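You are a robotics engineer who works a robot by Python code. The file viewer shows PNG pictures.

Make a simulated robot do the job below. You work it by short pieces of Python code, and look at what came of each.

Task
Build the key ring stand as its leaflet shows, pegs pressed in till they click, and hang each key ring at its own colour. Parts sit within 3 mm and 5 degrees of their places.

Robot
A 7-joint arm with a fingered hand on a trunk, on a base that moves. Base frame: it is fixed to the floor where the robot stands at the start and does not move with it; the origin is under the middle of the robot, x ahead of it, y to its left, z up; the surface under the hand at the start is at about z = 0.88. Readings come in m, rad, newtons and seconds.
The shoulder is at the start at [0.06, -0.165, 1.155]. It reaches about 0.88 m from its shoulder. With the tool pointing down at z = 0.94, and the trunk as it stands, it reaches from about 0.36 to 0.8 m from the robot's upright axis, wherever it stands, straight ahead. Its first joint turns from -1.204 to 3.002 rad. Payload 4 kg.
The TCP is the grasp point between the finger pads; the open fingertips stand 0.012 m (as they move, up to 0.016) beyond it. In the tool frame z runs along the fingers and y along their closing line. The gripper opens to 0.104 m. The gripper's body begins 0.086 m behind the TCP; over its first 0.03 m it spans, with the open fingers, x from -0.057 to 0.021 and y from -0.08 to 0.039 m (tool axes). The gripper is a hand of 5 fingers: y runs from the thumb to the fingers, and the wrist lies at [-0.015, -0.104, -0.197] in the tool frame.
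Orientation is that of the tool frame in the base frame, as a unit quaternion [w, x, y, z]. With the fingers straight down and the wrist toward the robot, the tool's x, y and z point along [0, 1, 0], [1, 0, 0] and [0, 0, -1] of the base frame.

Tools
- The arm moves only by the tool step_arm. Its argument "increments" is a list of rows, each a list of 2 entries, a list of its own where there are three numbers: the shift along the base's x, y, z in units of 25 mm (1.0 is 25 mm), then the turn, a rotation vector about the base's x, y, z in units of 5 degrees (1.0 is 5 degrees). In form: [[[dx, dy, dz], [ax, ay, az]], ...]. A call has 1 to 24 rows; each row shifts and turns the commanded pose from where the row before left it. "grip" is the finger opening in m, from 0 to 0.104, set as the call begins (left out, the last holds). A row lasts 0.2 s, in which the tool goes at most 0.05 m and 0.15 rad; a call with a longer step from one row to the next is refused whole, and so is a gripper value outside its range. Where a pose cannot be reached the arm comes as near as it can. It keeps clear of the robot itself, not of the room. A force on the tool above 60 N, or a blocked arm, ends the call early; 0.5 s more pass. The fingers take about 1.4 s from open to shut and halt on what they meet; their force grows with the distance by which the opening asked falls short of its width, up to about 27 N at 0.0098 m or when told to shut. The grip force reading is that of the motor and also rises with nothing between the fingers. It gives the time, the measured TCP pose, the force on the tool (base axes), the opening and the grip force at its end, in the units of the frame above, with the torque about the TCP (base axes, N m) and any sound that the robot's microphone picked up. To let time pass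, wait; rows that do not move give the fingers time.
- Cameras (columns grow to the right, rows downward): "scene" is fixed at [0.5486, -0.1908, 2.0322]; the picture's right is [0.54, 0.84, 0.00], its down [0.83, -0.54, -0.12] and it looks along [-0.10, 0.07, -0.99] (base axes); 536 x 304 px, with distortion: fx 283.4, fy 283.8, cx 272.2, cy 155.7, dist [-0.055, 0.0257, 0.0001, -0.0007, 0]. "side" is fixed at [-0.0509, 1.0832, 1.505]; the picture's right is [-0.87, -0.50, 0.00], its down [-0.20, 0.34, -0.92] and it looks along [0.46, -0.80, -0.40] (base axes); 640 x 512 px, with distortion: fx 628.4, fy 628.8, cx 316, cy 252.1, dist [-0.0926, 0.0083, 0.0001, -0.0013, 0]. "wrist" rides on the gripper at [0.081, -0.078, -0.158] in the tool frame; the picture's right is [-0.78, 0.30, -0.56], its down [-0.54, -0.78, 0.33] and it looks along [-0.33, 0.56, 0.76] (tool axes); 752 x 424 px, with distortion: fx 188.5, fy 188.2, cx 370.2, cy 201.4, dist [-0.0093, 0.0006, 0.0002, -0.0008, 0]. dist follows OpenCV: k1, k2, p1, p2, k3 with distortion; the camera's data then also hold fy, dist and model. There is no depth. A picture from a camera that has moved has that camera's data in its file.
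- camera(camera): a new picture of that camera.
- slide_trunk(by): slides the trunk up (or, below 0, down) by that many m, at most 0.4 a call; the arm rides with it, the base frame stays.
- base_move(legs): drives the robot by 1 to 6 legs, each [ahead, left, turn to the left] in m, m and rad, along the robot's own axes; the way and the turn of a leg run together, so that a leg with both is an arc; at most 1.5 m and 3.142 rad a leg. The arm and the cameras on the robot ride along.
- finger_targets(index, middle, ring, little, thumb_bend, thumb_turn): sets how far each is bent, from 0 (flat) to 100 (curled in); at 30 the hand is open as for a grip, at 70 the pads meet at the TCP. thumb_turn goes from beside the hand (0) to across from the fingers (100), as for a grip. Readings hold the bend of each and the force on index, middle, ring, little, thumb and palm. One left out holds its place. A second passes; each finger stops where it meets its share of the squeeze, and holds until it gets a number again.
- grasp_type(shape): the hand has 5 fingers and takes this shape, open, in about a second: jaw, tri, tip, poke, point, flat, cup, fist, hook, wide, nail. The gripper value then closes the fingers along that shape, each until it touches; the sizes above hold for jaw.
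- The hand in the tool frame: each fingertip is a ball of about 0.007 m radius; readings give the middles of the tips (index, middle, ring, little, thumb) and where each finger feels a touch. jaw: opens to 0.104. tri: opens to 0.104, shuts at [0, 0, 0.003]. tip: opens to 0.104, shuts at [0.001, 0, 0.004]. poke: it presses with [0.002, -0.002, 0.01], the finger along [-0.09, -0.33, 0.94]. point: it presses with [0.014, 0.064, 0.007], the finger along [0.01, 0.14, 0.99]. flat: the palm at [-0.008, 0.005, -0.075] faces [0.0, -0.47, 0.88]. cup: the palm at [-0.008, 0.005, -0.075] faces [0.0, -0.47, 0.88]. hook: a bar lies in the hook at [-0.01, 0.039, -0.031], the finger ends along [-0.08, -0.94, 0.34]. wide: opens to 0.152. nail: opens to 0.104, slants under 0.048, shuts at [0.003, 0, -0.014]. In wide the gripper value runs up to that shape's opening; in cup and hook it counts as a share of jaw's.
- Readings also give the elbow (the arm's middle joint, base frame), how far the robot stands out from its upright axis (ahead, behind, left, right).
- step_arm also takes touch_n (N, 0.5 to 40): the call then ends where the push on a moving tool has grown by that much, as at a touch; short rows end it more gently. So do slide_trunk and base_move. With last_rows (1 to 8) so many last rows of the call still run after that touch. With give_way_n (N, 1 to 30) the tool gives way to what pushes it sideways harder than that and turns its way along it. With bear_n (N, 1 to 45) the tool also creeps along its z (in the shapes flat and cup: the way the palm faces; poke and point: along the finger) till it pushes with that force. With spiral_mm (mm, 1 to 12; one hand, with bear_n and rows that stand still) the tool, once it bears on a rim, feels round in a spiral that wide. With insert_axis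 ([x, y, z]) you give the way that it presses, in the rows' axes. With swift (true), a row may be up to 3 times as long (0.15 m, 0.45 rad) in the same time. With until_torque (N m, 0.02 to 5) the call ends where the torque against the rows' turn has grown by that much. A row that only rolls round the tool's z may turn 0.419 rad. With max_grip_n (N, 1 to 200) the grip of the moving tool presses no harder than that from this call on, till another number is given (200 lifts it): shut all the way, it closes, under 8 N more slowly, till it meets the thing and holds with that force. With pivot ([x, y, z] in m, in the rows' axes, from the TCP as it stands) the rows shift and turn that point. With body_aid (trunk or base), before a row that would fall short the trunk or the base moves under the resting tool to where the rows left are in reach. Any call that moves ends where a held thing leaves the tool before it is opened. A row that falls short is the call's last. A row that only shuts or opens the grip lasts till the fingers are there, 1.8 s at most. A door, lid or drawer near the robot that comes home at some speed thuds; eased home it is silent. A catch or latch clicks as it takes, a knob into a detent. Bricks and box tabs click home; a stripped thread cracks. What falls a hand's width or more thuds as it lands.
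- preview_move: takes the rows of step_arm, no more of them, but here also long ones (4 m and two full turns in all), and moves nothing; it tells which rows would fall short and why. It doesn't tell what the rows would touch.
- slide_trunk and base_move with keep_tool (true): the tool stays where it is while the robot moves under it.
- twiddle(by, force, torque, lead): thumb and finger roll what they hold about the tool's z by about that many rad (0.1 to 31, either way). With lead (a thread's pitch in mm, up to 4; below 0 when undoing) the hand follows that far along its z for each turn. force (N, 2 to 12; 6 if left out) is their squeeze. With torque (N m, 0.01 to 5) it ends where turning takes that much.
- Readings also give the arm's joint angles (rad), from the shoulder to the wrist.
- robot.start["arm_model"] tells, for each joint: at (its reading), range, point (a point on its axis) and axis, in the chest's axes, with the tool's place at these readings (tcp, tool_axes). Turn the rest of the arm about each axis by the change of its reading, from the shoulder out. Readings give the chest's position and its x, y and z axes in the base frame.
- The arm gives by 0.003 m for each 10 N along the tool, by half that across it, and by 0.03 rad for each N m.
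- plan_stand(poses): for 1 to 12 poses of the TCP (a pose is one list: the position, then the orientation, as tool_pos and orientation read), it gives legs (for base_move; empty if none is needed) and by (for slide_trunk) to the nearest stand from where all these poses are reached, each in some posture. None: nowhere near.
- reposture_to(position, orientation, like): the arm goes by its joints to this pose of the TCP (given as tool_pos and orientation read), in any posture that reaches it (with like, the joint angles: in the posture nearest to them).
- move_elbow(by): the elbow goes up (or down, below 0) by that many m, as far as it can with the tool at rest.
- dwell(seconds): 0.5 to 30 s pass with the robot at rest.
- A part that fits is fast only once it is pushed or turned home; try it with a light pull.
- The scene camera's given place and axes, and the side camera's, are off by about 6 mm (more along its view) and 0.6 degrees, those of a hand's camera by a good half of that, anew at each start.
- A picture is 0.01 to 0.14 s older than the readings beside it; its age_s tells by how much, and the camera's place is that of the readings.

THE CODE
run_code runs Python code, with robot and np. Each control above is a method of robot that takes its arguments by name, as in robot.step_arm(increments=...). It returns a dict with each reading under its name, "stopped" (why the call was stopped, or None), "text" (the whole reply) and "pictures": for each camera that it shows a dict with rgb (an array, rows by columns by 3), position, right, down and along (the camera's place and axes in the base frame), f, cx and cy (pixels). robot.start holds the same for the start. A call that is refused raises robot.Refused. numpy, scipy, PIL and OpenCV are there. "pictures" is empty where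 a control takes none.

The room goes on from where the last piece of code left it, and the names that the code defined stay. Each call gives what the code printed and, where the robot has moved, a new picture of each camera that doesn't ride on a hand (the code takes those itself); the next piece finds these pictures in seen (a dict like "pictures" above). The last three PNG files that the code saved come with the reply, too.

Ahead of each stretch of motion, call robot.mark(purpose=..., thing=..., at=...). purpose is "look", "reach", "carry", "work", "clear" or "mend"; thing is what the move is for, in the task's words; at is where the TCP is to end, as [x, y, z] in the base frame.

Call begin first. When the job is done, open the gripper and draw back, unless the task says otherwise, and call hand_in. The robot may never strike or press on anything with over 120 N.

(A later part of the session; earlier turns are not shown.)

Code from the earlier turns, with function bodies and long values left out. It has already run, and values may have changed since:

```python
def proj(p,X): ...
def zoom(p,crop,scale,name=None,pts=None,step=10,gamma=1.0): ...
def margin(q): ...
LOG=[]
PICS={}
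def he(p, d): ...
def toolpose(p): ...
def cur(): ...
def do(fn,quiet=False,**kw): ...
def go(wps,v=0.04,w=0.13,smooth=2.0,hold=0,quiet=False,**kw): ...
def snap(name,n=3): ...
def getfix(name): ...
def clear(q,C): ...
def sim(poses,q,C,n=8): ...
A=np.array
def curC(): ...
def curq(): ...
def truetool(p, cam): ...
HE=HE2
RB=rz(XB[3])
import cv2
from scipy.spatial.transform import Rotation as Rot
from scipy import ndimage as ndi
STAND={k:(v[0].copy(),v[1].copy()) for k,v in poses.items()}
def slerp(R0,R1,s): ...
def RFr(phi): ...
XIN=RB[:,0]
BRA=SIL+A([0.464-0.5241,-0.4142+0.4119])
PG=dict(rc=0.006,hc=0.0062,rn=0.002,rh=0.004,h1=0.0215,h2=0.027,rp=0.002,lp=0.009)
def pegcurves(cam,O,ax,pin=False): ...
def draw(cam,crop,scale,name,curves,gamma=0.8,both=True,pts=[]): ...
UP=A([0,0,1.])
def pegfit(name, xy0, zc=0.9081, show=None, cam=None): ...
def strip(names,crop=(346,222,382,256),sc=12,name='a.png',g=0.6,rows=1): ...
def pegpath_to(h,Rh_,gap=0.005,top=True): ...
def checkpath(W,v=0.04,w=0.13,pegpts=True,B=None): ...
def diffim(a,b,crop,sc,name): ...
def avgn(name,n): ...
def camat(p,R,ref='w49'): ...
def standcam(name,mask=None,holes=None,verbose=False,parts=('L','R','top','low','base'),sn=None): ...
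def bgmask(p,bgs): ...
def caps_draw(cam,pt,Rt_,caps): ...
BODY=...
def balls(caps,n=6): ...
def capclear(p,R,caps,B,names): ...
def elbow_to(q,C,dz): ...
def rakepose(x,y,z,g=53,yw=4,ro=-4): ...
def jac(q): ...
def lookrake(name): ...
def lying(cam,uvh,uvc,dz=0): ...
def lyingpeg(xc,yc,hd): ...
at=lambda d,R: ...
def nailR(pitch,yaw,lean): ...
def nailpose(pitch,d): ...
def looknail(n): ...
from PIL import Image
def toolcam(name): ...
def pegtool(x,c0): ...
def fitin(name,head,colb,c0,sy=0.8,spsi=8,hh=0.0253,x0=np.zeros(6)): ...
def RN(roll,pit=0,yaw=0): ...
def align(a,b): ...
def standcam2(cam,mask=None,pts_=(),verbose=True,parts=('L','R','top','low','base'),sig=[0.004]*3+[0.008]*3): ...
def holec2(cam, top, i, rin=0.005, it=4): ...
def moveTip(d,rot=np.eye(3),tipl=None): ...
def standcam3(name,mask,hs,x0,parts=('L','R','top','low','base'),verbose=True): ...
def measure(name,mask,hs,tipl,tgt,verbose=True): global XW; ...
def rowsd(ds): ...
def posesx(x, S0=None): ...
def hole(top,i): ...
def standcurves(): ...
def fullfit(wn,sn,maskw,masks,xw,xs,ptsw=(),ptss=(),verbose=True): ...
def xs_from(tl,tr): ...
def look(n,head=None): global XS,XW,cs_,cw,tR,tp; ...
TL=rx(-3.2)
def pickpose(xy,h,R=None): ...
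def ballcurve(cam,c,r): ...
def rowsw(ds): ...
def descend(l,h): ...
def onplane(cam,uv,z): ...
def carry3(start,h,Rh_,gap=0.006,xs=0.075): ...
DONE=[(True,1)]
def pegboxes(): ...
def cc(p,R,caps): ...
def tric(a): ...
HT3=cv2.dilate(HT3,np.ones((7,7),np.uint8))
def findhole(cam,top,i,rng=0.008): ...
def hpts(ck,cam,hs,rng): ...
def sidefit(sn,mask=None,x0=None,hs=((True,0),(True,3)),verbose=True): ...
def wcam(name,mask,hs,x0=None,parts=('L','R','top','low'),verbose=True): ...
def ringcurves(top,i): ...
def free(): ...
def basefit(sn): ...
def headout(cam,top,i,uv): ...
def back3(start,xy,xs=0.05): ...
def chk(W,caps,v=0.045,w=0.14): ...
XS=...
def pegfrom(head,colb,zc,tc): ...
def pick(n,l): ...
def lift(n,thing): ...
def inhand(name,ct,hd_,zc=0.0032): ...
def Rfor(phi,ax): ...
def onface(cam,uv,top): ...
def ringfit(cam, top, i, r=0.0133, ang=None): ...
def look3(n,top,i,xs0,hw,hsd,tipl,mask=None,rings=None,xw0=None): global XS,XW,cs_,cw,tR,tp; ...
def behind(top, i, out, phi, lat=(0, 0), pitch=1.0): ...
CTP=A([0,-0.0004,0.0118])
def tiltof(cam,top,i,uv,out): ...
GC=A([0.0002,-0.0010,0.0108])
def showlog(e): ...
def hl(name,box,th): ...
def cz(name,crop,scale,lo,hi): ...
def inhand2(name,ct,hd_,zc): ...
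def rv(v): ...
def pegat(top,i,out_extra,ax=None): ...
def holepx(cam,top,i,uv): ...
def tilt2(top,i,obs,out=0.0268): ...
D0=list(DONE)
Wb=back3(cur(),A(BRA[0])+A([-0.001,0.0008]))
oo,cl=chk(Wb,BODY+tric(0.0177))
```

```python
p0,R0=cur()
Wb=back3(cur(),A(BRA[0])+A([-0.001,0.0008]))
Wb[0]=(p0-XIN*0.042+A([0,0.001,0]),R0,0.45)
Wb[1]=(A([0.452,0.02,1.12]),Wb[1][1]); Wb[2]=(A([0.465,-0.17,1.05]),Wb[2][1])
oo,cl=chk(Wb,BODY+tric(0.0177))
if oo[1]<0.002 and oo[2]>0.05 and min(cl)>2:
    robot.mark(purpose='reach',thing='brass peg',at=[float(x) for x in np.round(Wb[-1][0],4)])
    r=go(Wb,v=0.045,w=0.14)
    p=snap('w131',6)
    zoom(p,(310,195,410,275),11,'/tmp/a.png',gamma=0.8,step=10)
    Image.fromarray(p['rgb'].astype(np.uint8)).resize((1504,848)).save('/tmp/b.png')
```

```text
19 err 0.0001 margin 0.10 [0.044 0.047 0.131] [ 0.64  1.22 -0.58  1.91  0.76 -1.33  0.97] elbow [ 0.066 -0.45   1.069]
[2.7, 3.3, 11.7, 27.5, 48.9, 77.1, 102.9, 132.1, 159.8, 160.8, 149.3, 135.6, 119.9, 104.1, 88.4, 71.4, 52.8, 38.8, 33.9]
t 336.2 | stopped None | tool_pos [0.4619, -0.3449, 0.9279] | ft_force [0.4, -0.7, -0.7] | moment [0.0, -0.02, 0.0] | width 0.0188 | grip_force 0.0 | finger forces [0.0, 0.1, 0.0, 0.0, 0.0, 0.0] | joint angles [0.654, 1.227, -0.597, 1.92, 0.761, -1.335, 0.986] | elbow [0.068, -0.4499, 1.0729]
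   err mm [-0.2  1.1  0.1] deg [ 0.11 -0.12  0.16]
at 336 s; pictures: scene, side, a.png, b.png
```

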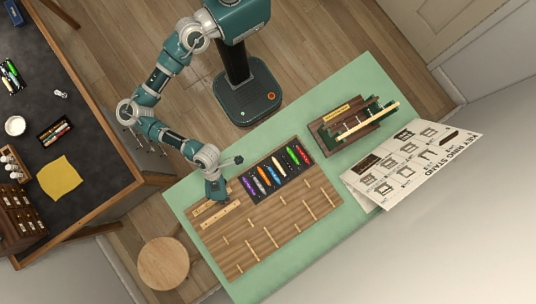

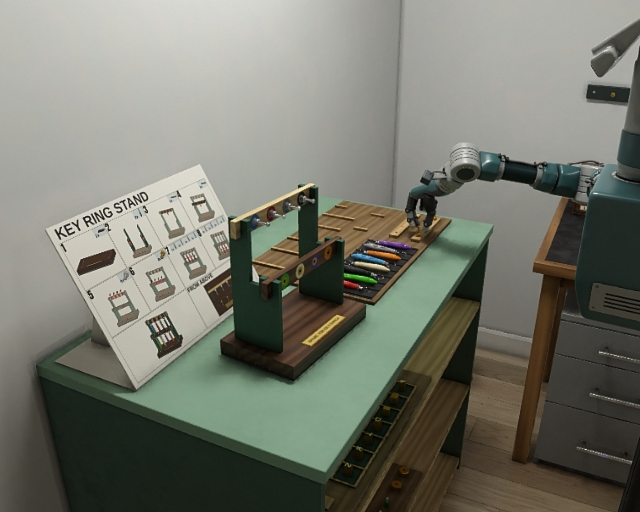

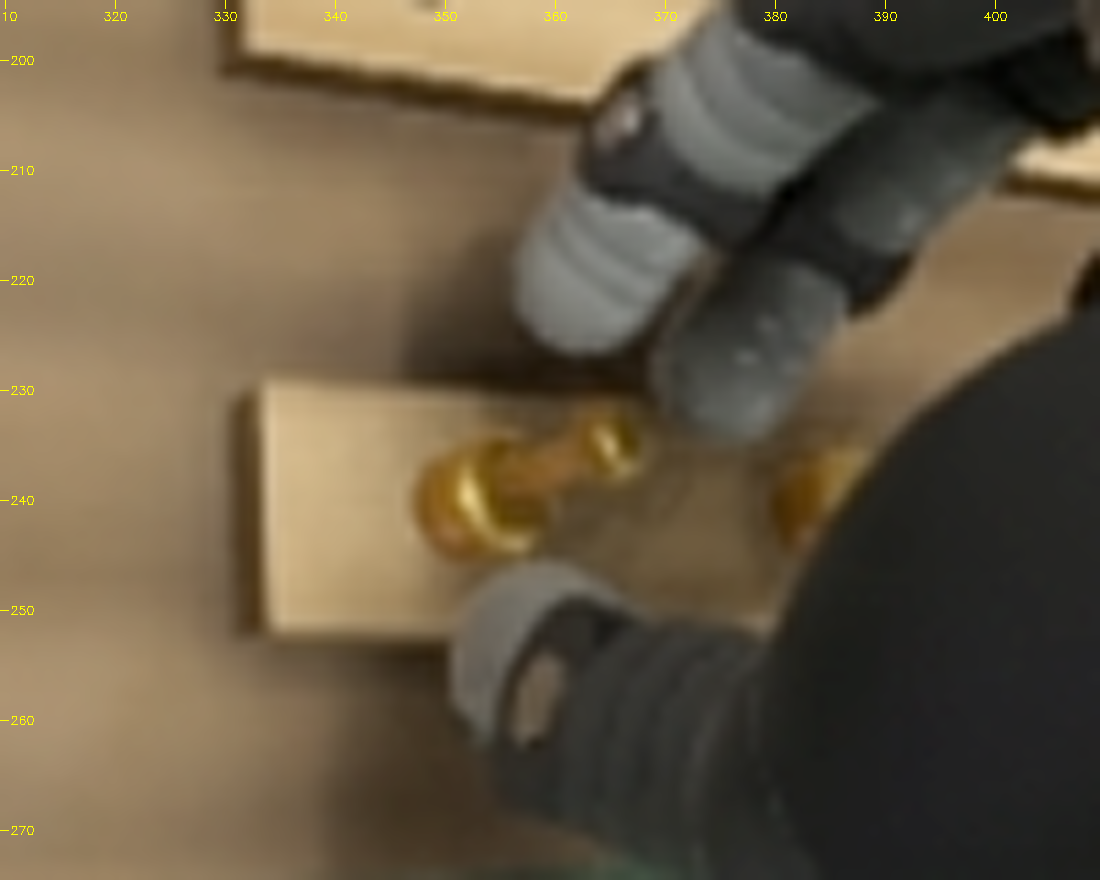

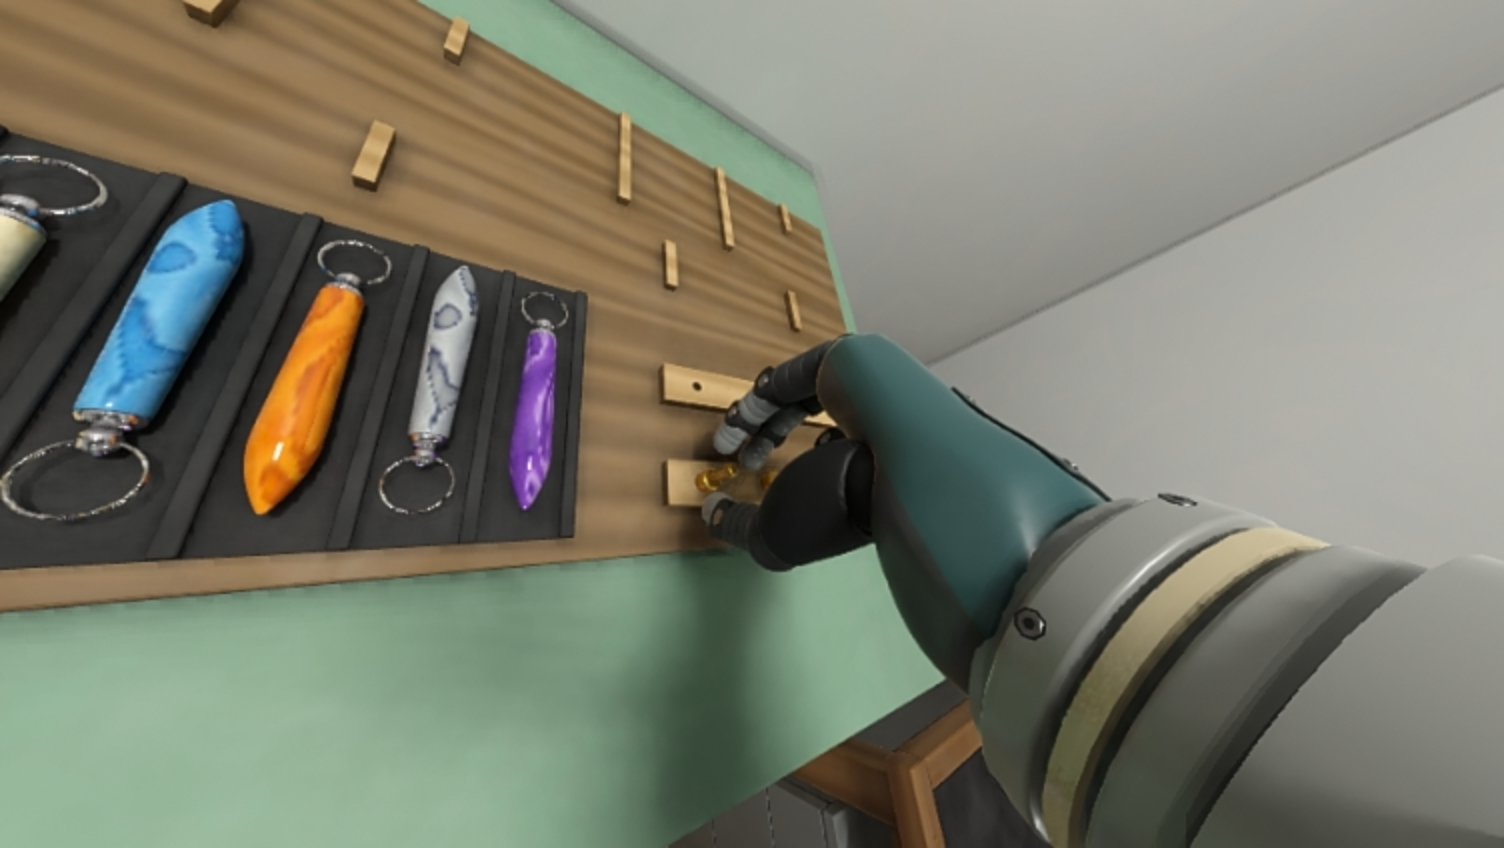

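```python
from scipy.optimize import minimize
def pegsil(cam,O,n,box,S=8,pin=False):
    # silhouette of a peg whose collar face is at O, pointing along n
    e1=np.cross(n,[0.3,0.5,0.8]); e1/=np.linalg.norm(e1); e2=np.cross(n,e1); tt=np.linspace(0,2*np.pi,40,endpoint=False); cs=np.cos(tt)[:,None]*e1+np.sin(tt)[:,None]*e2
    m=np.zeros(((box[3]-box[1])*S,(box[2]-box[0])*S),np.uint8)
    def fill(P):
        uv=(proj(cam,P)-A(box[:2])+0.5)*S-0.5; h=cv2.convexHull(np.round(uv*16).astype(np.int32)); cv2.fillConvexPoly(m,h,255,cv2.LINE_AA,4)
    fill(np.r_[O+cs*0.006,O+n*0.0083+cs*0.006]); fill(np.r_[O+n*0.0083+cs*0.002,O+n*0.025+cs*0.002])
    fill(np.concatenate([O+n*(0.0268+0.0036*np.sin(a))+cs*0.0036*np.cos(a) for a in np.linspace(-1.4,1.4,9)]))
    if pin: fill(np.r_[O+cs*0.0025,O-n*0.007+cs*0.0025])
    return cv2.resize(m.astype(np.float32)/255,(box[2]-box[0],box[3]-box[1]),interpolation=cv2.INTER_AREA)
def brassness(rgb):
    g=rgb.astype(float); return np.clip((1-g[...,2]/np.maximum(g[...,0],8)-0.45)/0.3,0,1)
def pegfit(name,xy0,zc=0.9081,show=None,cam=None):
    cam=cam or he(PICS[name],HE); u=np.round(proj(cam,A([*xy0,zc]))).astype(int); box=(u[0]-14,u[1]-14,u[0]+20,u[1]+12)
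    B=brassness(cam['rgb'])[box[1]:box[3],box[0]:box[2]]; g=cam['rgb'].astype(float)[box[1]:box[3],box[0]:box[2]]
    wgt=((1-g[...,2]/np.maximum(g[...,0],8))>0.22)*1.0
    sc=lambda xy:(wgt*(ndi.gaussian_filter(pegsil(cam,A([*xy,zc-0.0083]),UP,box),0.6)-B)**2).sum()
    best=min(((sc(A(xy0)+[i*0.001,j*0.001]),i,j) for i in range(-3,4) for j in range(-3,4)))
    x0=A(xy0)+A(best[1:])*0.001
    s_=minimize(sc,x0,method='Nelder-Mead',options=dict(xatol=2e-5,fatol=0.01,initial_simplex=[x0,x0+[0.0005,0],x0+[0,0.0005]]))
    pt,Rt_=toolpose(PICS[name]); P=A([*s_.x,zc]); l=Rt_.T@(P-pt)
    print(name,'peg',np.round(P,4),'in tool mm',np.round(l*1000,2),'score',round(s_.fun,1),'px',np.round(proj(cam,P),2))
    if show: draw(cam,(335,215,390,260),13,show,pegcurves(cam,A([*s_.x,zc-PG['hc']]),UP))
    return P,l
P,l=pegfit('w131',A(BRA[0]),show='/tmp/a.png')
Image.fromarray((brassness(PICS['w131']['rgb'])[215:260,335:390]*255).astype(np.uint8)).resize((715,585)).save('/tmp/b.png')
```

```text
w131 peg [ 0.4621 -0.3443  0.9081] in tool mm [ 0.93 -0.16 20.9 ] score 68.8 px [355.83 238.69]
at 336 s; pictures: a.png, b.png
```

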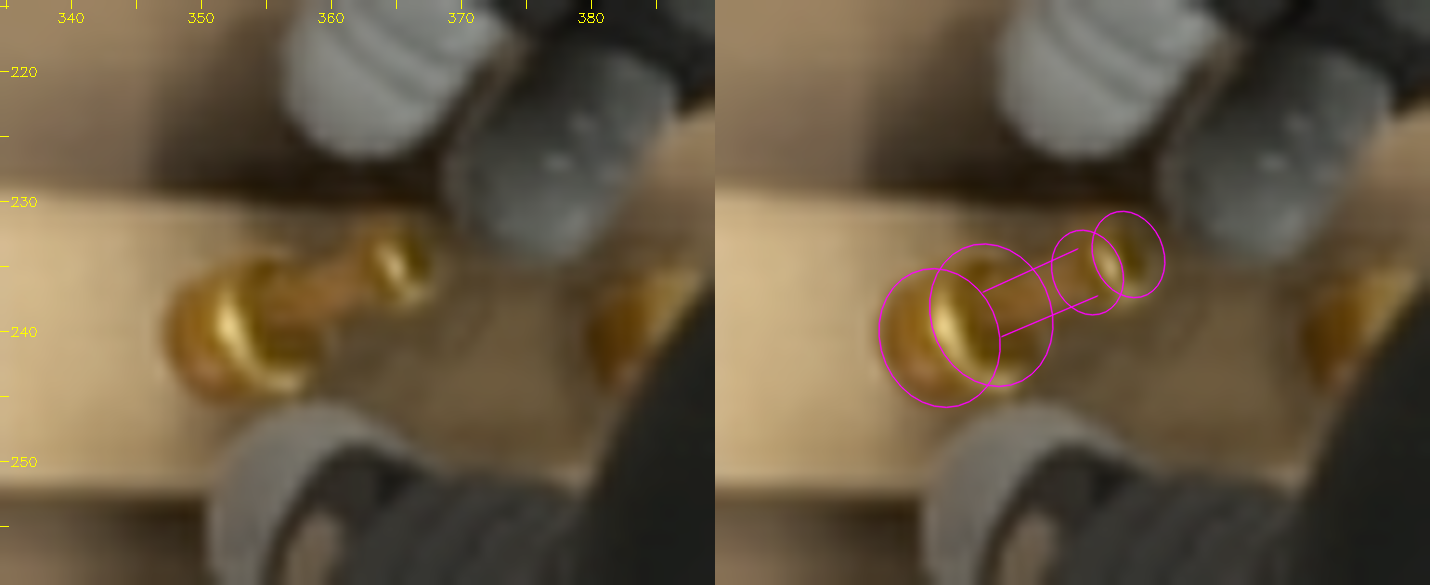

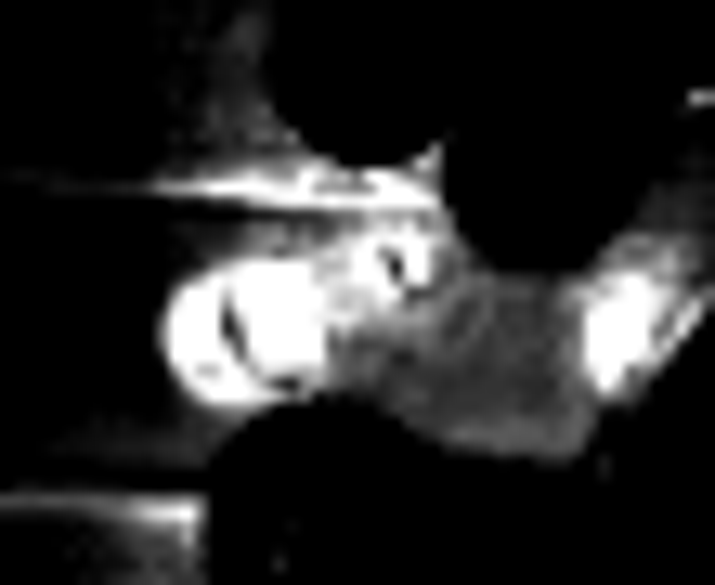

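```python
for e in LOG:
    r_=[x for x in e if isinstance(x,dict) and 'width' in x][0]
    if 209<r_['t']<221 or 255<r_['t']<268 or 294<r_['t']<305:
        f=np.round(A(r_['fingertips'])[[0,1,4]]*1000,1).tolist(); tch=r_.get('touch')
        print(r_['t'],r_['width'],r_['grip_force'],r_['ft_force'],'z',r_['tool_pos'][2],f,[None if tch is None or tch[k] is None else np.round(A(tch[k])*1000,1).tolist() for k in (0,1,4)],[r_['finger forces'][k] for k in (0,1,4)], r_['bend'])
for n in ['w76','w77','w78','w79','w80','w97']:
    if n in PICS: print(n,PICS[n]['r']['t'])
```

```text
209.6 0.0199 0.1 [0.0, 0.3, 2.3] z 0.9091 [[8.6, 17.3, 3.7], [-7.9, 17.1, 3.6], [0.2, -18.3, 3.2]] [None, [-13.3, 14.9, 11.6], None] [0.1, 2.0, 0.0] [63.0, 62.0, 95.0, 96.0, 62.0, 100.0]
210.1 0.0204 0.0 [0.0, -0.6, 1.3] z 0.9095 [[8.6, 17.3, 3.7], [-8.3, 16.8, 3.8], [0.2, -18.3, 3.2]] [None, [-9.6, 14.8, 10.8], None] [0.0, 1.9, 0.1] [63.0, 63.0, 95.0, 96.0, 62.0, 100.0]
211.0 0.0015 6.4 [0.8, 0.0, 6.1] z 0.9093 [[9.3, 9.3, 3.8], [-8.7, 7.9, 3.5], [0.3, -11.7, 3.7]] [[4.5, 3.4, 4.8], [-9.9, 6.6, 10.1], [0.7, -9.9, 7.6]] [0.7, 4.3, 3.7] [67.0, 69.0, 95.0, 96.0, 69.0, 100.0]
212.6 0.0028 10.7 [0.6, 0.4, -0.5] z 0.9223 [[9.3, 9.3, 3.8], [-10.5, 7.1, 2.8], [0.0, -7.8, 3.3]] [[4.6, 6.6, 4.0], [-4.7, 4.3, 3.1], [0.7, -2.7, 2.6]] [5.3, 4.7, 8.7] [68.0, 70.0, 100.0, 100.0, 69.0, 100.0]
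218.2 0.0036 11.7 [0.1, -0.1, -0.4] z 1.1256 [[10.3, 9.2, 4.4], [-8.3, 5.4, 2.4], [-0.1, -8.7, 2.7]] [[5.9, 5.3, 4.0], [-5.3, 4.3, 4.1], [0.9, -3.7, 3.7]] [8.8, 7.6, 9.8] [68.0, 71.0, 100.0, 100.0, 69.0, 100.0]
220.7 0.0032 11.4 [-3.4, -0.5, 1.1] z 1.1263 [[10.3, 9.2, 4.4], [-8.3, 5.4, 2.4], [-0.1, -8.7, 2.7]] [[5.5, 6.3, 3.6], [-4.5, 3.9, 4.0], [0.7, -2.7, 2.8]] [9.5, 9.1, 10.0] [68.0, 71.0, 100.0, 100.0, 69.0, 100.0]
255.5 0.0188 0.1 [0.0, -0.5, -0.3] z 0.909 [[9.2, 16.5, 4.3], [-7.5, 16.7, 4.1], [-0.3, -18.6, 2.9]] [None, [-11.7, 15.3, 12.8], None] [0.0, 0.4, 0.0] [62.0, 63.0, 95.0, 96.0, 63.0, 100.0]
256.4 0.0191 0.1 [0.0, 0.0, 2.1] z 0.908 [[9.2, 16.5, 4.3], [-8.9, 17.5, 3.9], [-0.3, -18.6, 2.9]] [None, [-13.6, 14.3, 12.0], None] [0.0, 1.2, 0.1] [62.0, 63.0, 95.0, 96.0, 63.0, 100.0]
257.5 0.0018 11.9 [-0.4, 0.1, 3.2] z 0.9102 [[8.7, 9.2, 5.1], [-8.3, 8.0, 3.0], [0.1, -7.9, 3.0]] [[5.6, 9.8, 8.8], [-4.4, 4.9, 2.6], [1.0, -4.1, 4.7]] [8.6, 2.7, 7.9] [66.0, 70.0, 96.0, 97.0, 70.0, 100.0]
259.1 0.0011 7.7 [0.2, 0.1, -0.2] z 0.9221 [[10.7, 11.5, 5.5], [-10.4, 5.1, 1.7], [-1.4, -6.0, 2.0]] [[5.8, 9.3, 5.3], [-5.6, 5.9, 3.9], [0.2, -0.4, 2.5]] [6.8, 4.4, 6.7] [65.0, 71.0, 100.0, 100.0, 71.0, 100.0]
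264.4 0.0 5.7 [0.5, 0.4, -0.4] z 1.1241 [[11.6, 10.0, 5.1], [-9.8, 3.4, 2.3], [0.2, -5.4, 2.3]] [[6.7, 6.8, 4.9], [-4.8, 4.0, 4.0], [0.4, -0.2, 2.5]] [5.8, 3.4, 5.1] [65.0, 71.0, 100.0, 100.0, 70.0, 100.0]
267.6 0.0 8.6 [-6.4, 0.0, -1.2] z 1.1273 [[11.6, 10.0, 5.1], [-9.9, 2.5, 2.3], [-1.6, -6.9, 2.6]] [[7.1, 8.2, 4.5], [-4.6, 4.3, 3.0], [0.0, 0.5, 4.8]] [6.9, 3.3, 8.0] [65.0, 71.0, 100.0, 100.0, 70.0, 100.0]
294.9 0.0194 0.0 [0.4, -0.4, 0.2] z 0.9084 [[9.4, 16.9, 3.7], [-9.0, 17.0, 4.6], [0.5, -18.0, 3.1]] [None, [-12.5, 15.4, 12.1], None] [0.0, 0.8, 0.0] [62.0, 62.0, 95.0, 96.0, 63.0, 100.0]
295.4 0.019 0.1 [0.1, -0.7, 1.1] z 0.9081 [[9.4, 16.9, 3.7], [-8.5, 16.0, 3.9], [0.5, -18.0, 3.1]] [None, [-13.6, 14.4, 10.5], None] [0.0, 1.4, 0.2] [62.0, 63.0, 95.0, 96.0, 63.0, 100.0]
296.1 0.0049 0.6 [-1.0, 0.3, 2.6] z 0.9089 [[8.8, 9.2, 3.6], [-9.0, 11.0, 3.9], [-0.1, -12.5, 3.9]] [[5.2, 11.3, 11.4], [-10.1, 6.9, 8.6], [1.1, -11.1, 9.3]] [0.6, 2.4, 3.8] [68.0, 67.0, 95.0, 96.0, 68.0, 100.0]
296.9 0.0028 11.8 [-3.3, 1.1, 2.1] z 0.91 [[9.0, 5.0, 3.5], [-8.7, 9.1, 2.8], [-0.8, -11.6, 2.1]] [[3.5, 4.2, 6.0], [-6.2, 5.3, 3.4], [1.0, -9.3, 7.8]] [4.9, 4.7, 12.2] [71.0, 69.0, 98.0, 99.0, 69.0, 100.0]
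298.5 0.0027 8.8 [-0.1, 0.4, 0.0] z 0.9225 [[8.8, 6.6, 4.2], [-9.9, 10.1, 3.7], [-0.1, -7.5, 1.9]] [[4.7, 4.3, 3.6], [-6.3, 6.5, 3.9], [-1.1, -2.8, 3.1]] [5.2, 8.9, 10.1] [70.0, 67.0, 100.0, 100.0, 69.0, 100.0]
303.1 0.0021 8.3 [0.0, -0.9, 0.1] z 1.1274 [[8.8, 6.6, 4.2], [-9.6, 8.7, 4.1], [0.1, -6.7, 1.8]] [[4.5, 5.4, 4.6], [-5.6, 6.9, 6.8], [-1.5, -1.7, 5.1]] [2.9, 4.1, 5.5] [70.0, 69.0, 100.0, 100.0, 71.0, 100.0]
304.8 0.0022 4.4 [0.2, 0.0, 0.3] z 1.127 [[8.8, 6.6, 4.2], [-7.9, 9.0, 3.6], [0.0, -7.3, 3.1]] [[2.9, 5.5, 4.3], [-4.7, 6.9, 6.6], [-0.8, -2.6, 5.1]] [5.1, 6.4, 3.0] [70.0, 68.0, 100.0, 100.0, 69.0, 100.0]
w76 212.6
w77 212.6
w78 218.2
w79 220.7
w80 222.7
w97 255.5
at 336 s; pictures: none, as the robot has not moved
```

```python
def pick(n,l,g=7):
    h=(l[2]+0.008-GC[2])*1000
    r=do('step_arm',increments=descend(l,h)+rowsw([[0,0,-0.8]]*2),touch_n=1.5)
    if not r['stopped']: print('NO TOUCH'); return None
    p=snap('w%d'%n,4); P_,l_=pegfit('w%d'%n,P[:2])
    if np.hypot(*(l_[:2]-GC[:2]))>0.003: print('OFF'); return None
    d=cur()[1]@A([l_[0]-GC[0],l_[1]-GC[1],0])*1000*0.6; d[2]=0
    r=do('step_arm',increments=rowsw([d+[0,0,-1.2],[0,0,-0.8],[0,0,0],[0,0,0]]),grip=0.0,max_grip_n=g)
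    return r
GC=A([0.0006,-0.0006,0.0108])
P=P+A([0,0.0003,0]); l=l+A([0.0002,-0.0003,0])
robot.mark(purpose='reach',thing='brass peg',at=[float(P[0]),float(P[1]),0.909])
r=pick(132,l)
if r is not None:
    print(r['fingertips'])
    snap('w133',4)
    a=zoom(PICS['w132'],(345,215,395,260),16,gamma=0.8,step=5); b=zoom(PICS['w133'],(345,215,395,260),16,gamma=0.8,step=5); Image.fromarray(np.hstack([a,b])).save('/tmp/a.png')
```

```text
t 338.5 | stopped stopped in row 9: the force on the tool changed by as much as was asked; the commanded pose now lies on the row's line, as far along as the tool got | tool_pos [0.4632, -0.345, 0.9094] | ft_force [0.2, -0.4, 1.0] | moment [-0.02, -0.02, 0.01] | width 0.0188 | grip_force 0.0 | finger forces [0.0, 0.1, 0.0, 0.0, 0.0, 0.0] | joint angles [0.621, 1.218, -0.609, 1.908, 0.73, -1.297, 1.0] | elbow [0.0638, -0.4475, 1.065]
    stopped in row 9 : the force on the tool changed by as much as was asked; the commanded pose now lies on the row's line, as far along as the tool got
w132 peg [ 0.4617 -0.3439  0.9081] in tool mm [ 0.96 -0.88  2.5 ] score 86.0 px [364.7  236.07]
t 339.8 | stopped None | tool_pos [0.4631, -0.3437, 0.9086] | ft_force [-0.5, -0.7, 2.4] | moment [-0.02, 0.0, 0.01] | width 0.0045 | grip_force 6.7 | finger forces [3.5, 3.4, 0.0, 0.0, 6.5, 0.1] | joint angles [0.62, 1.216, -0.609, 1.908, 0.726, -1.297, 1.004] | elbow [0.0638, -0.4475, 1.065]
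    mean force : [0.42, -0.68, 3.55]
    touch : [[0.005, 0.0078, 0.007], [-0.006, 0.0049, 0.0053], None, None, [0.0005, -0.0073, 0.0055]]
[[0.0084, 0.0092, 0.0042], [-0.0094, 0.0072, 0.0043], [-0.0252, -0.0073, -0.0589], [-0.0357, -0.0084, -0.0651], [0.0007, -0.0096, 0.0036]]
at 340 s; pictures: scene, side, a.png
```

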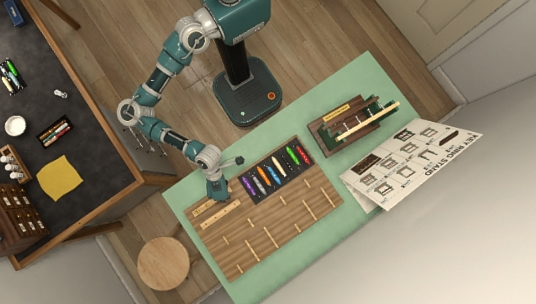

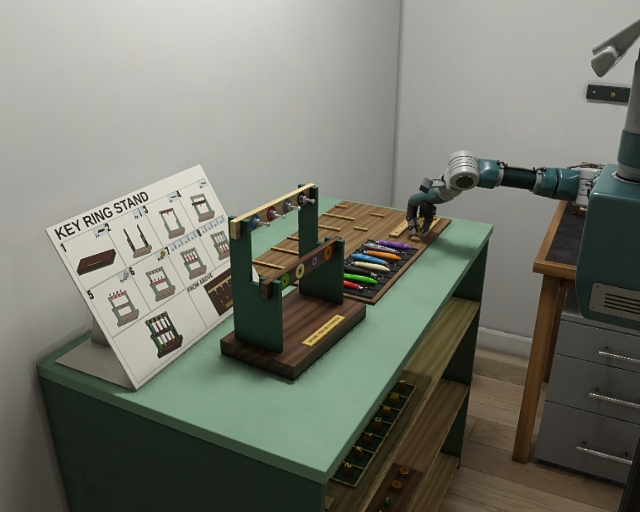

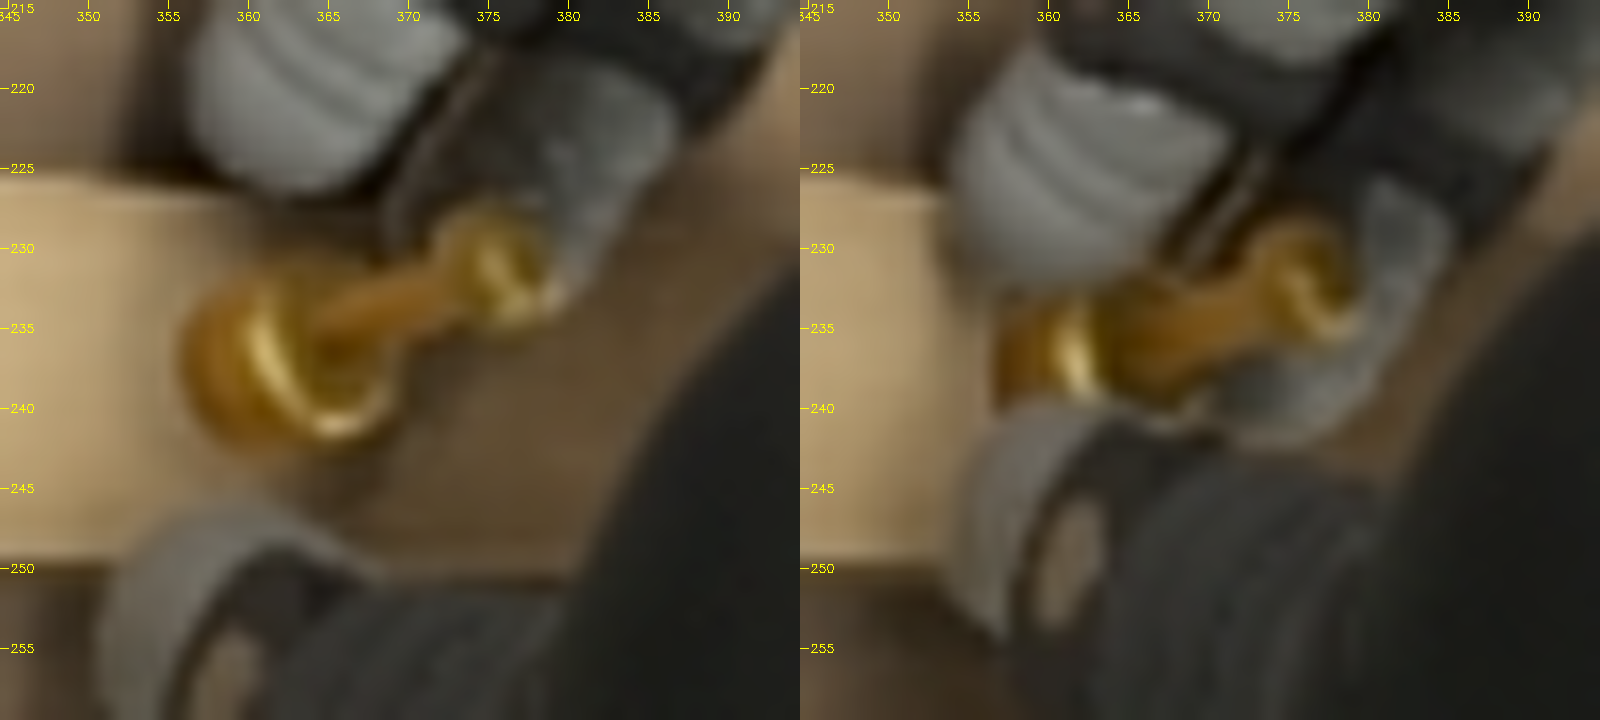

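```python
r=lift(134,'brass peg')
def inhandB(name,zc,x0=None,show='/tmp/b.png',box=(350,222,388,246)):
    # brass peg in the hand: collar-top centre (at depth zc) and axis, by silhouette; grey finger pixels ahead of it are ignored near the collar
    tc=toolcam(name); g=tc['rgb'].astype(float)[box[1]:box[3],box[0]:box[2]]
    ch=np.clip((g[...,0]-g[...,2])/np.maximum(g[...,0],10),0,1); B=np.clip((ch-0.35)/0.3,0,1)
    Image.fromarray((B*255).astype(np.uint8)).resize((B.shape[1]*16,B.shape[0]*16)).save('/tmp/c.png')
    return B
B=inhandB('w134',0.002)
```

```text
t 341.2 | stopped None | tool_pos [0.4639, -0.3439, 0.9214] | ft_force [0.6, -0.7, -0.3] | moment [0.03, -0.01, 0.03] | width 0.0044 | grip_force 7.0 | finger forces [3.4, 3.7, 0.0, 0.1, 6.0, 0.0] | joint angles [0.642, 1.218, -0.599, 1.915, 0.747, -1.325, 0.99] | elbow [0.0673, -0.4509, 1.0674]
    touch : [[0.0055, 0.0057, 0.0044], [-0.0055, 0.0045, 0.0043], None, None, [-0.0006, -0.0036, 0.0029]]
[[0.0084, 0.0092, 0.0042], [-0.0094, 0.0072, 0.0043], [-0.0251, -0.0034, -0.0661], [-0.0371, -0.006, -0.0709], [0.0007, -0.0096, 0.0036]]
at 341 s; pictures: scene, side, a.png, c.png
```

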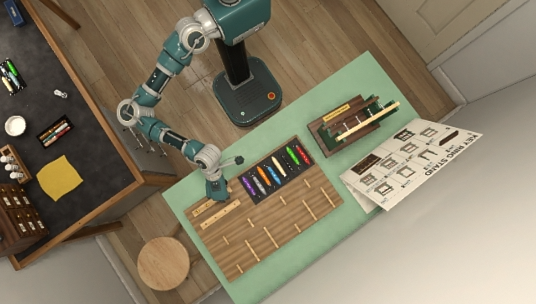

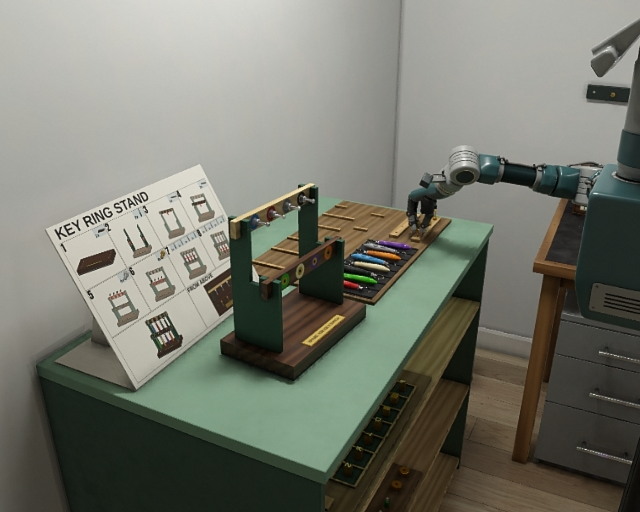

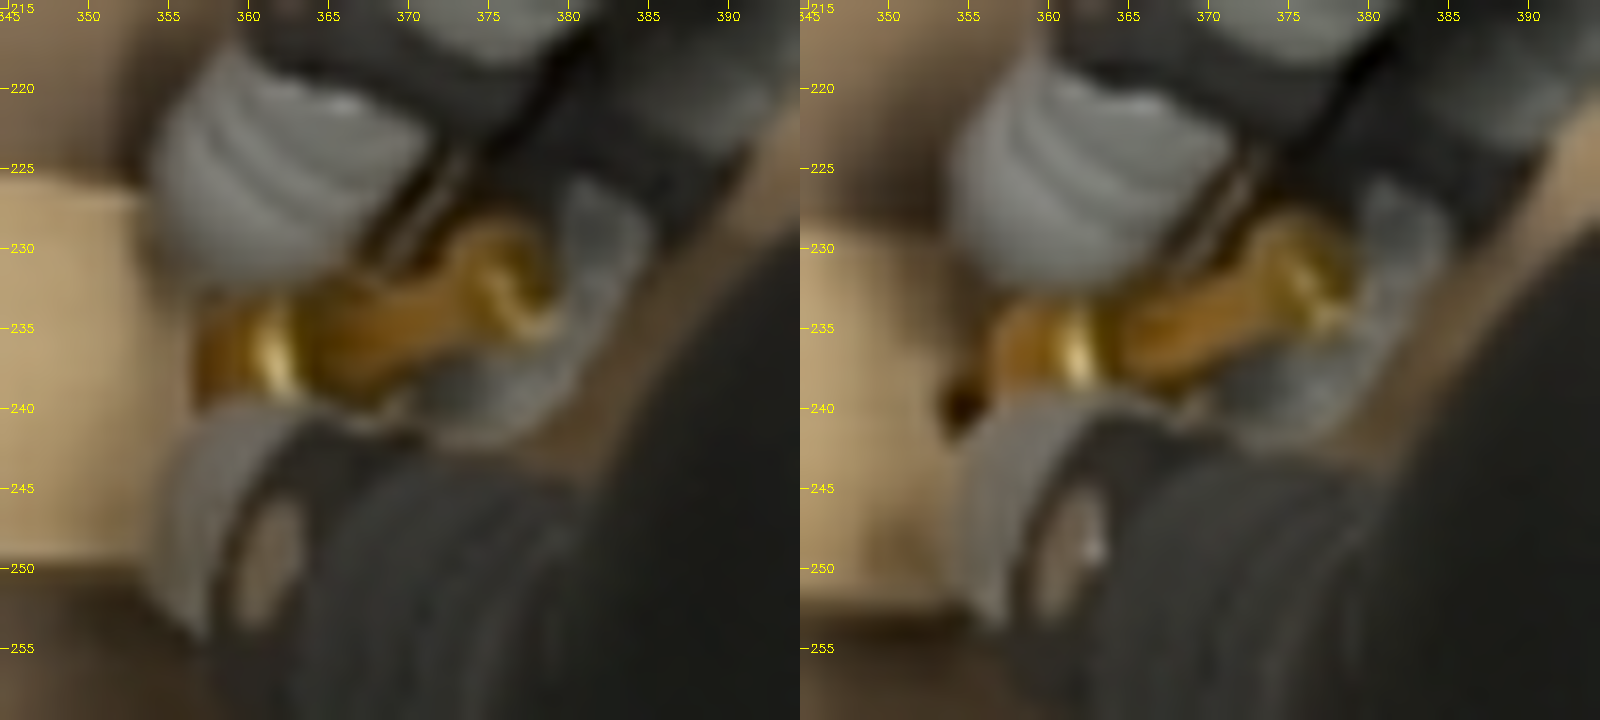

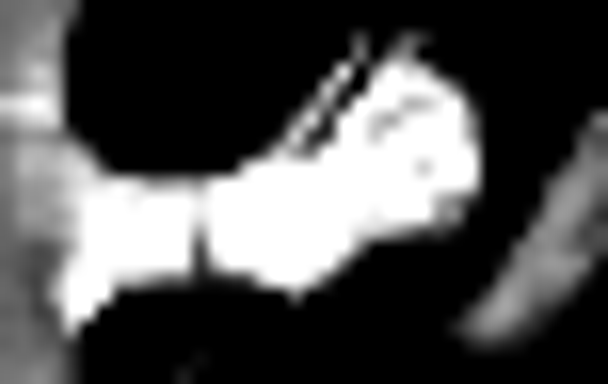

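```python
cam=he(PICS['w132'],HE); P132=A([0.4617,-0.3439,0.9081]); print(proj(cam,P132),proj(cam,P132+UP*0.0185))
c,ax,TT=inhand2('w134',(365.6,236.1),(376.0,232.0),0.0017)
tc=toolcam('w134'); draw(tc,(348,218,388,250),18,'/tmp/a.png',pegcurves(tc,c+ax*0.0083,-ax,True),gamma=0.7)
PICS['s134']=getfix('s'); XS0=sidefit('s134',hs=free())
def carryL(start,h,R1,gap=0.006):
    p0,R0=start; e=h-R1@TT-XIN*gap
    return [(p0+A([0,0.006,0.035]),slerp(R0,R1,0.03),0.6),(A([0.462,-0.2,1.03]),slerp(R0,R1,0.36)),(A([0.425,0.0,1.05]),slerp(R0,R1,0.8)),(A([e[0]-0.048,e[1]-0.06,e[2]+0.003]),slerp(R0,R1,0.99)),(e-XIN*0.03-A([0,0.004,0]),R1,0.6),(e,R1,0.35)]
PEGH=lambda:[(tuple(c),tuple(TT),0.006)]
R1=Rfor(-85,ax)
W=carryL(cur(),hole(False,0)+A([0.002,-0.001,-0.001]),R1)
oo,cl=chk(W,BODY+tric(0.012)+PEGH())
print(np.round([margin(q) for q in oo[0]],2))
```

```text
[364.6959 236.035 ] [375.5979 231.333 ]
collar top [ 0.4 -0.8  1.7] axis [-0.019 -0.014  1.   ] tip [ 0.1 -1.  17.2]
pt res [[-0.18, 0.01], [-0.01, -0.03], [0.07, -0.08], [-0.19, 0.03]]
{('s', 'L'): (135, 0.2), ('s', 'R'): (101, 0.17), ('s', 'top'): (90, 0.07), ('s', 'low'): (85, 0.16)}
tilts [ 1.3 -2.8  3.1 -4. ] top [-0.4  0.6 -0.2 -2.1 -2.7 -4.5] low [ -0.7  -0.1  -0.   -0.8 -12.3   1. ]
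25 err 0.0001 margin 0.05 [0.035 0.105 0.104] [ 1.08  0.07 -1.49  1.84 -0.43 -1.09 -0.09] elbow [ 0.276 -0.139  0.999]
[23.2, 40.8, 59.9, 74.2, 88.2, 102.3, 116.4, 126.5, 132.0, 136.0, 134.5, 117.1, 94.0, 76.2, 58.7, 32.4, 12.8, 31.8, 38.7, 40.4, 35.8, 26.8, 13.8, 2.6, -1.4]
[0.6  0.57 0.5  0.41 0.34 0.28 0.22 0.18 0.13 0.1  0.07 0.06 0.05 0.06 0.08 0.12 0.17 0.24 0.32 0.41 0.5  0.48 0.47 0.47 0.47]
at 341 s; pictures: a.png
```

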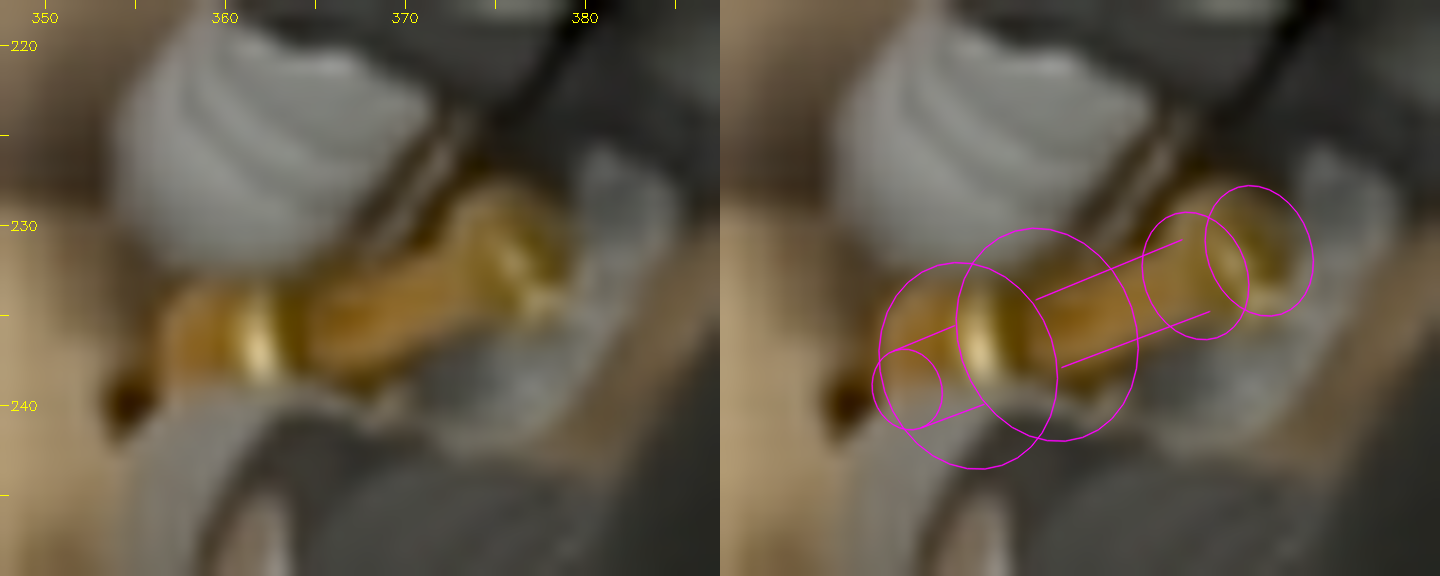

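```python
c,ax,TT=inhand2('w134',(365.6,236.1),(376.1,231.7),0.0017)
PEGH=lambda:[(tuple(c+ax*0.004),tuple(c+ax*0.004),0.007),(tuple(c),tuple(TT-ax*0.0025),0.0025)]
R1=Rfor(-85,ax)
def carryL(start,h,R1,gap=0.006,a=(0.475,-0.2,1.02,0.3),b=(0.43,-0.01,1.045,0.68)):
    p0,R0=start; e=h-R1@TT-XIN*gap
    return [(p0+A([0,0.006,0.035]),slerp(R0,R1,0.03),0.6),(A(a[:3]),slerp(R0,R1,a[3])),(A(b[:3]),slerp(R0,R1,b[3])),(A([0.398,0.5*(0.09+e[1]-0.03),e[2]+0.004]),slerp(R0,R1,0.95)),(e-XIN*0.032-A([0,0.004,0]),R1,0.6),(e,R1,0.35)]
W=carryL(cur(),hole(False,0)+A([0.002,-0.001,-0.001]),R1)
oo,cl=chk(W,BODY+tric(0.012)+PEGH())
print(np.round([margin(q) for q in oo[0]],2))
```

```text
collar top [ 0.4 -0.8  1.7] axis [-0.019 -0.032  0.999] tip [ 0.1 -1.3 17.2]
25 err 0.0001 margin 0.09 [0.043 0.103 0.1  ] [ 1.16  0.08 -1.56  1.85 -0.41 -1.11  0.  ] elbow [ 0.288 -0.144  1.024]
[29.0, 46.0, 65.2, 79.9, 94.2, 108.4, 119.8, 125.7, 129.5, 133.5, 113.2, 86.9, 65.5, 47.6, 25.8, 22.3, 41.6, 47.9, 46.3, 42.9, 39.3, 31.9, 17.8, 8.5, 4.6]
[0.6  0.57 0.5  0.43 0.36 0.31 0.26 0.2  0.16 0.12 0.1  0.09 0.09 0.11 0.14 0.18 0.24 0.3  0.37 0.44 0.51 0.49 0.48 0.48 0.48]
at 341 s; pictures: none, as the robot has not moved
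```

```python
robot.mark(purpose='carry',thing='brass peg',at=[float(x) for x in np.round(W[-1][0],4)])
r=go(W,v=0.045,w=0.14)
print(r['fingertips'])
snap('w135',8); PICS['s135']=getfix('s')
cw,XW=wcam('w135',HT3,[(False,1),(False,2),(False,3)])
tp,tR=truetool(PICS['w135'],cw)
print('tip rel',np.round(RB.T@(tp+tR@TT-hole(False,0))*1000,1),'axis',np.round(RB.T@tR@ax,3))
draw(cw,(338,212,390,258),14,'/tmp/a.png',ringcurves(False,0)+pegcurves(cw,tp+tR@(c+ax*0.0083),-tR@ax,True),gamma=0.7)
Image.fromarray(PICS['w135']['rgb'].astype(np.uint8)).resize((1504,848)).save('/tmp/b.png')
```

```text
t 344.3 | stopped None | tool_pos [0.4342, -0.0153, 1.0425] | ft_force [0.1, -0.6, 0.1] | moment [0.03, 0.01, -0.01] | width 0.0044 | grip_force 7.1 | finger forces [3.8, 4.0, 0.0, 0.0, 5.8, 0.1] | joint angles [0.953, 0.695, -1.236, 2.426, -0.279, -1.466, 0.347] | elbow [0.2041, -0.3358, 1.006]
    touch : [[0.0058, 0.0061, 0.0043], [-0.0055, 0.0049, 0.0032], None, None, [0.0005, -0.0041, 0.0037]]
t 347.1 | stopped None | tool_pos [0.4499, 0.2775, 1.0334] | ft_force [0.5, -0.3, -0.6] | moment [-0.01, 0.01, 0.01] | width 0.004 | grip_force 6.7 | finger forces [4.0, 4.2, 0.1, 0.1, 5.5, 0.1] | joint angles [1.138, 0.087, -1.55, 1.857, -0.422, -1.101, -0.009] | elbow [0.2874, -0.1457, 1.0177]
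    touch : [[0.0047, 0.0061, 0.0037], [-0.0047, 0.0049, 0.0031], None, None, [-0.0001, -0.0051, 0.0025]]
   err mm [ 0.6 -1.6  0.3] deg [ 0.26 -0.2   0.09]
[[0.0084, 0.0092, 0.0042], [-0.0098, 0.0081, 0.0039], [-0.0251, -0.0034, -0.0661], [-0.0366, -0.0044, -0.071], [-0.0004, -0.0087, 0.0032]]
no hole w False 3 -0.11
pt res [[0.08, -0.14], [0.0, -0.01]]
{('w', 'L'): (115, 0.1), ('w', 'top'): (105, 0.09), ('w', 'low'): (119, 0.15)}
XW [-2.7  3.8  0.9 -0.7  1.7 -5.6] [0.2 0.5 0.2 1.  1.1 2.1]
tip rel [-5.5  0.3 -0.1] axis [ 1.    -0.004  0.002]
at 347 s; pictures: scene, side, a.png, b.png
```

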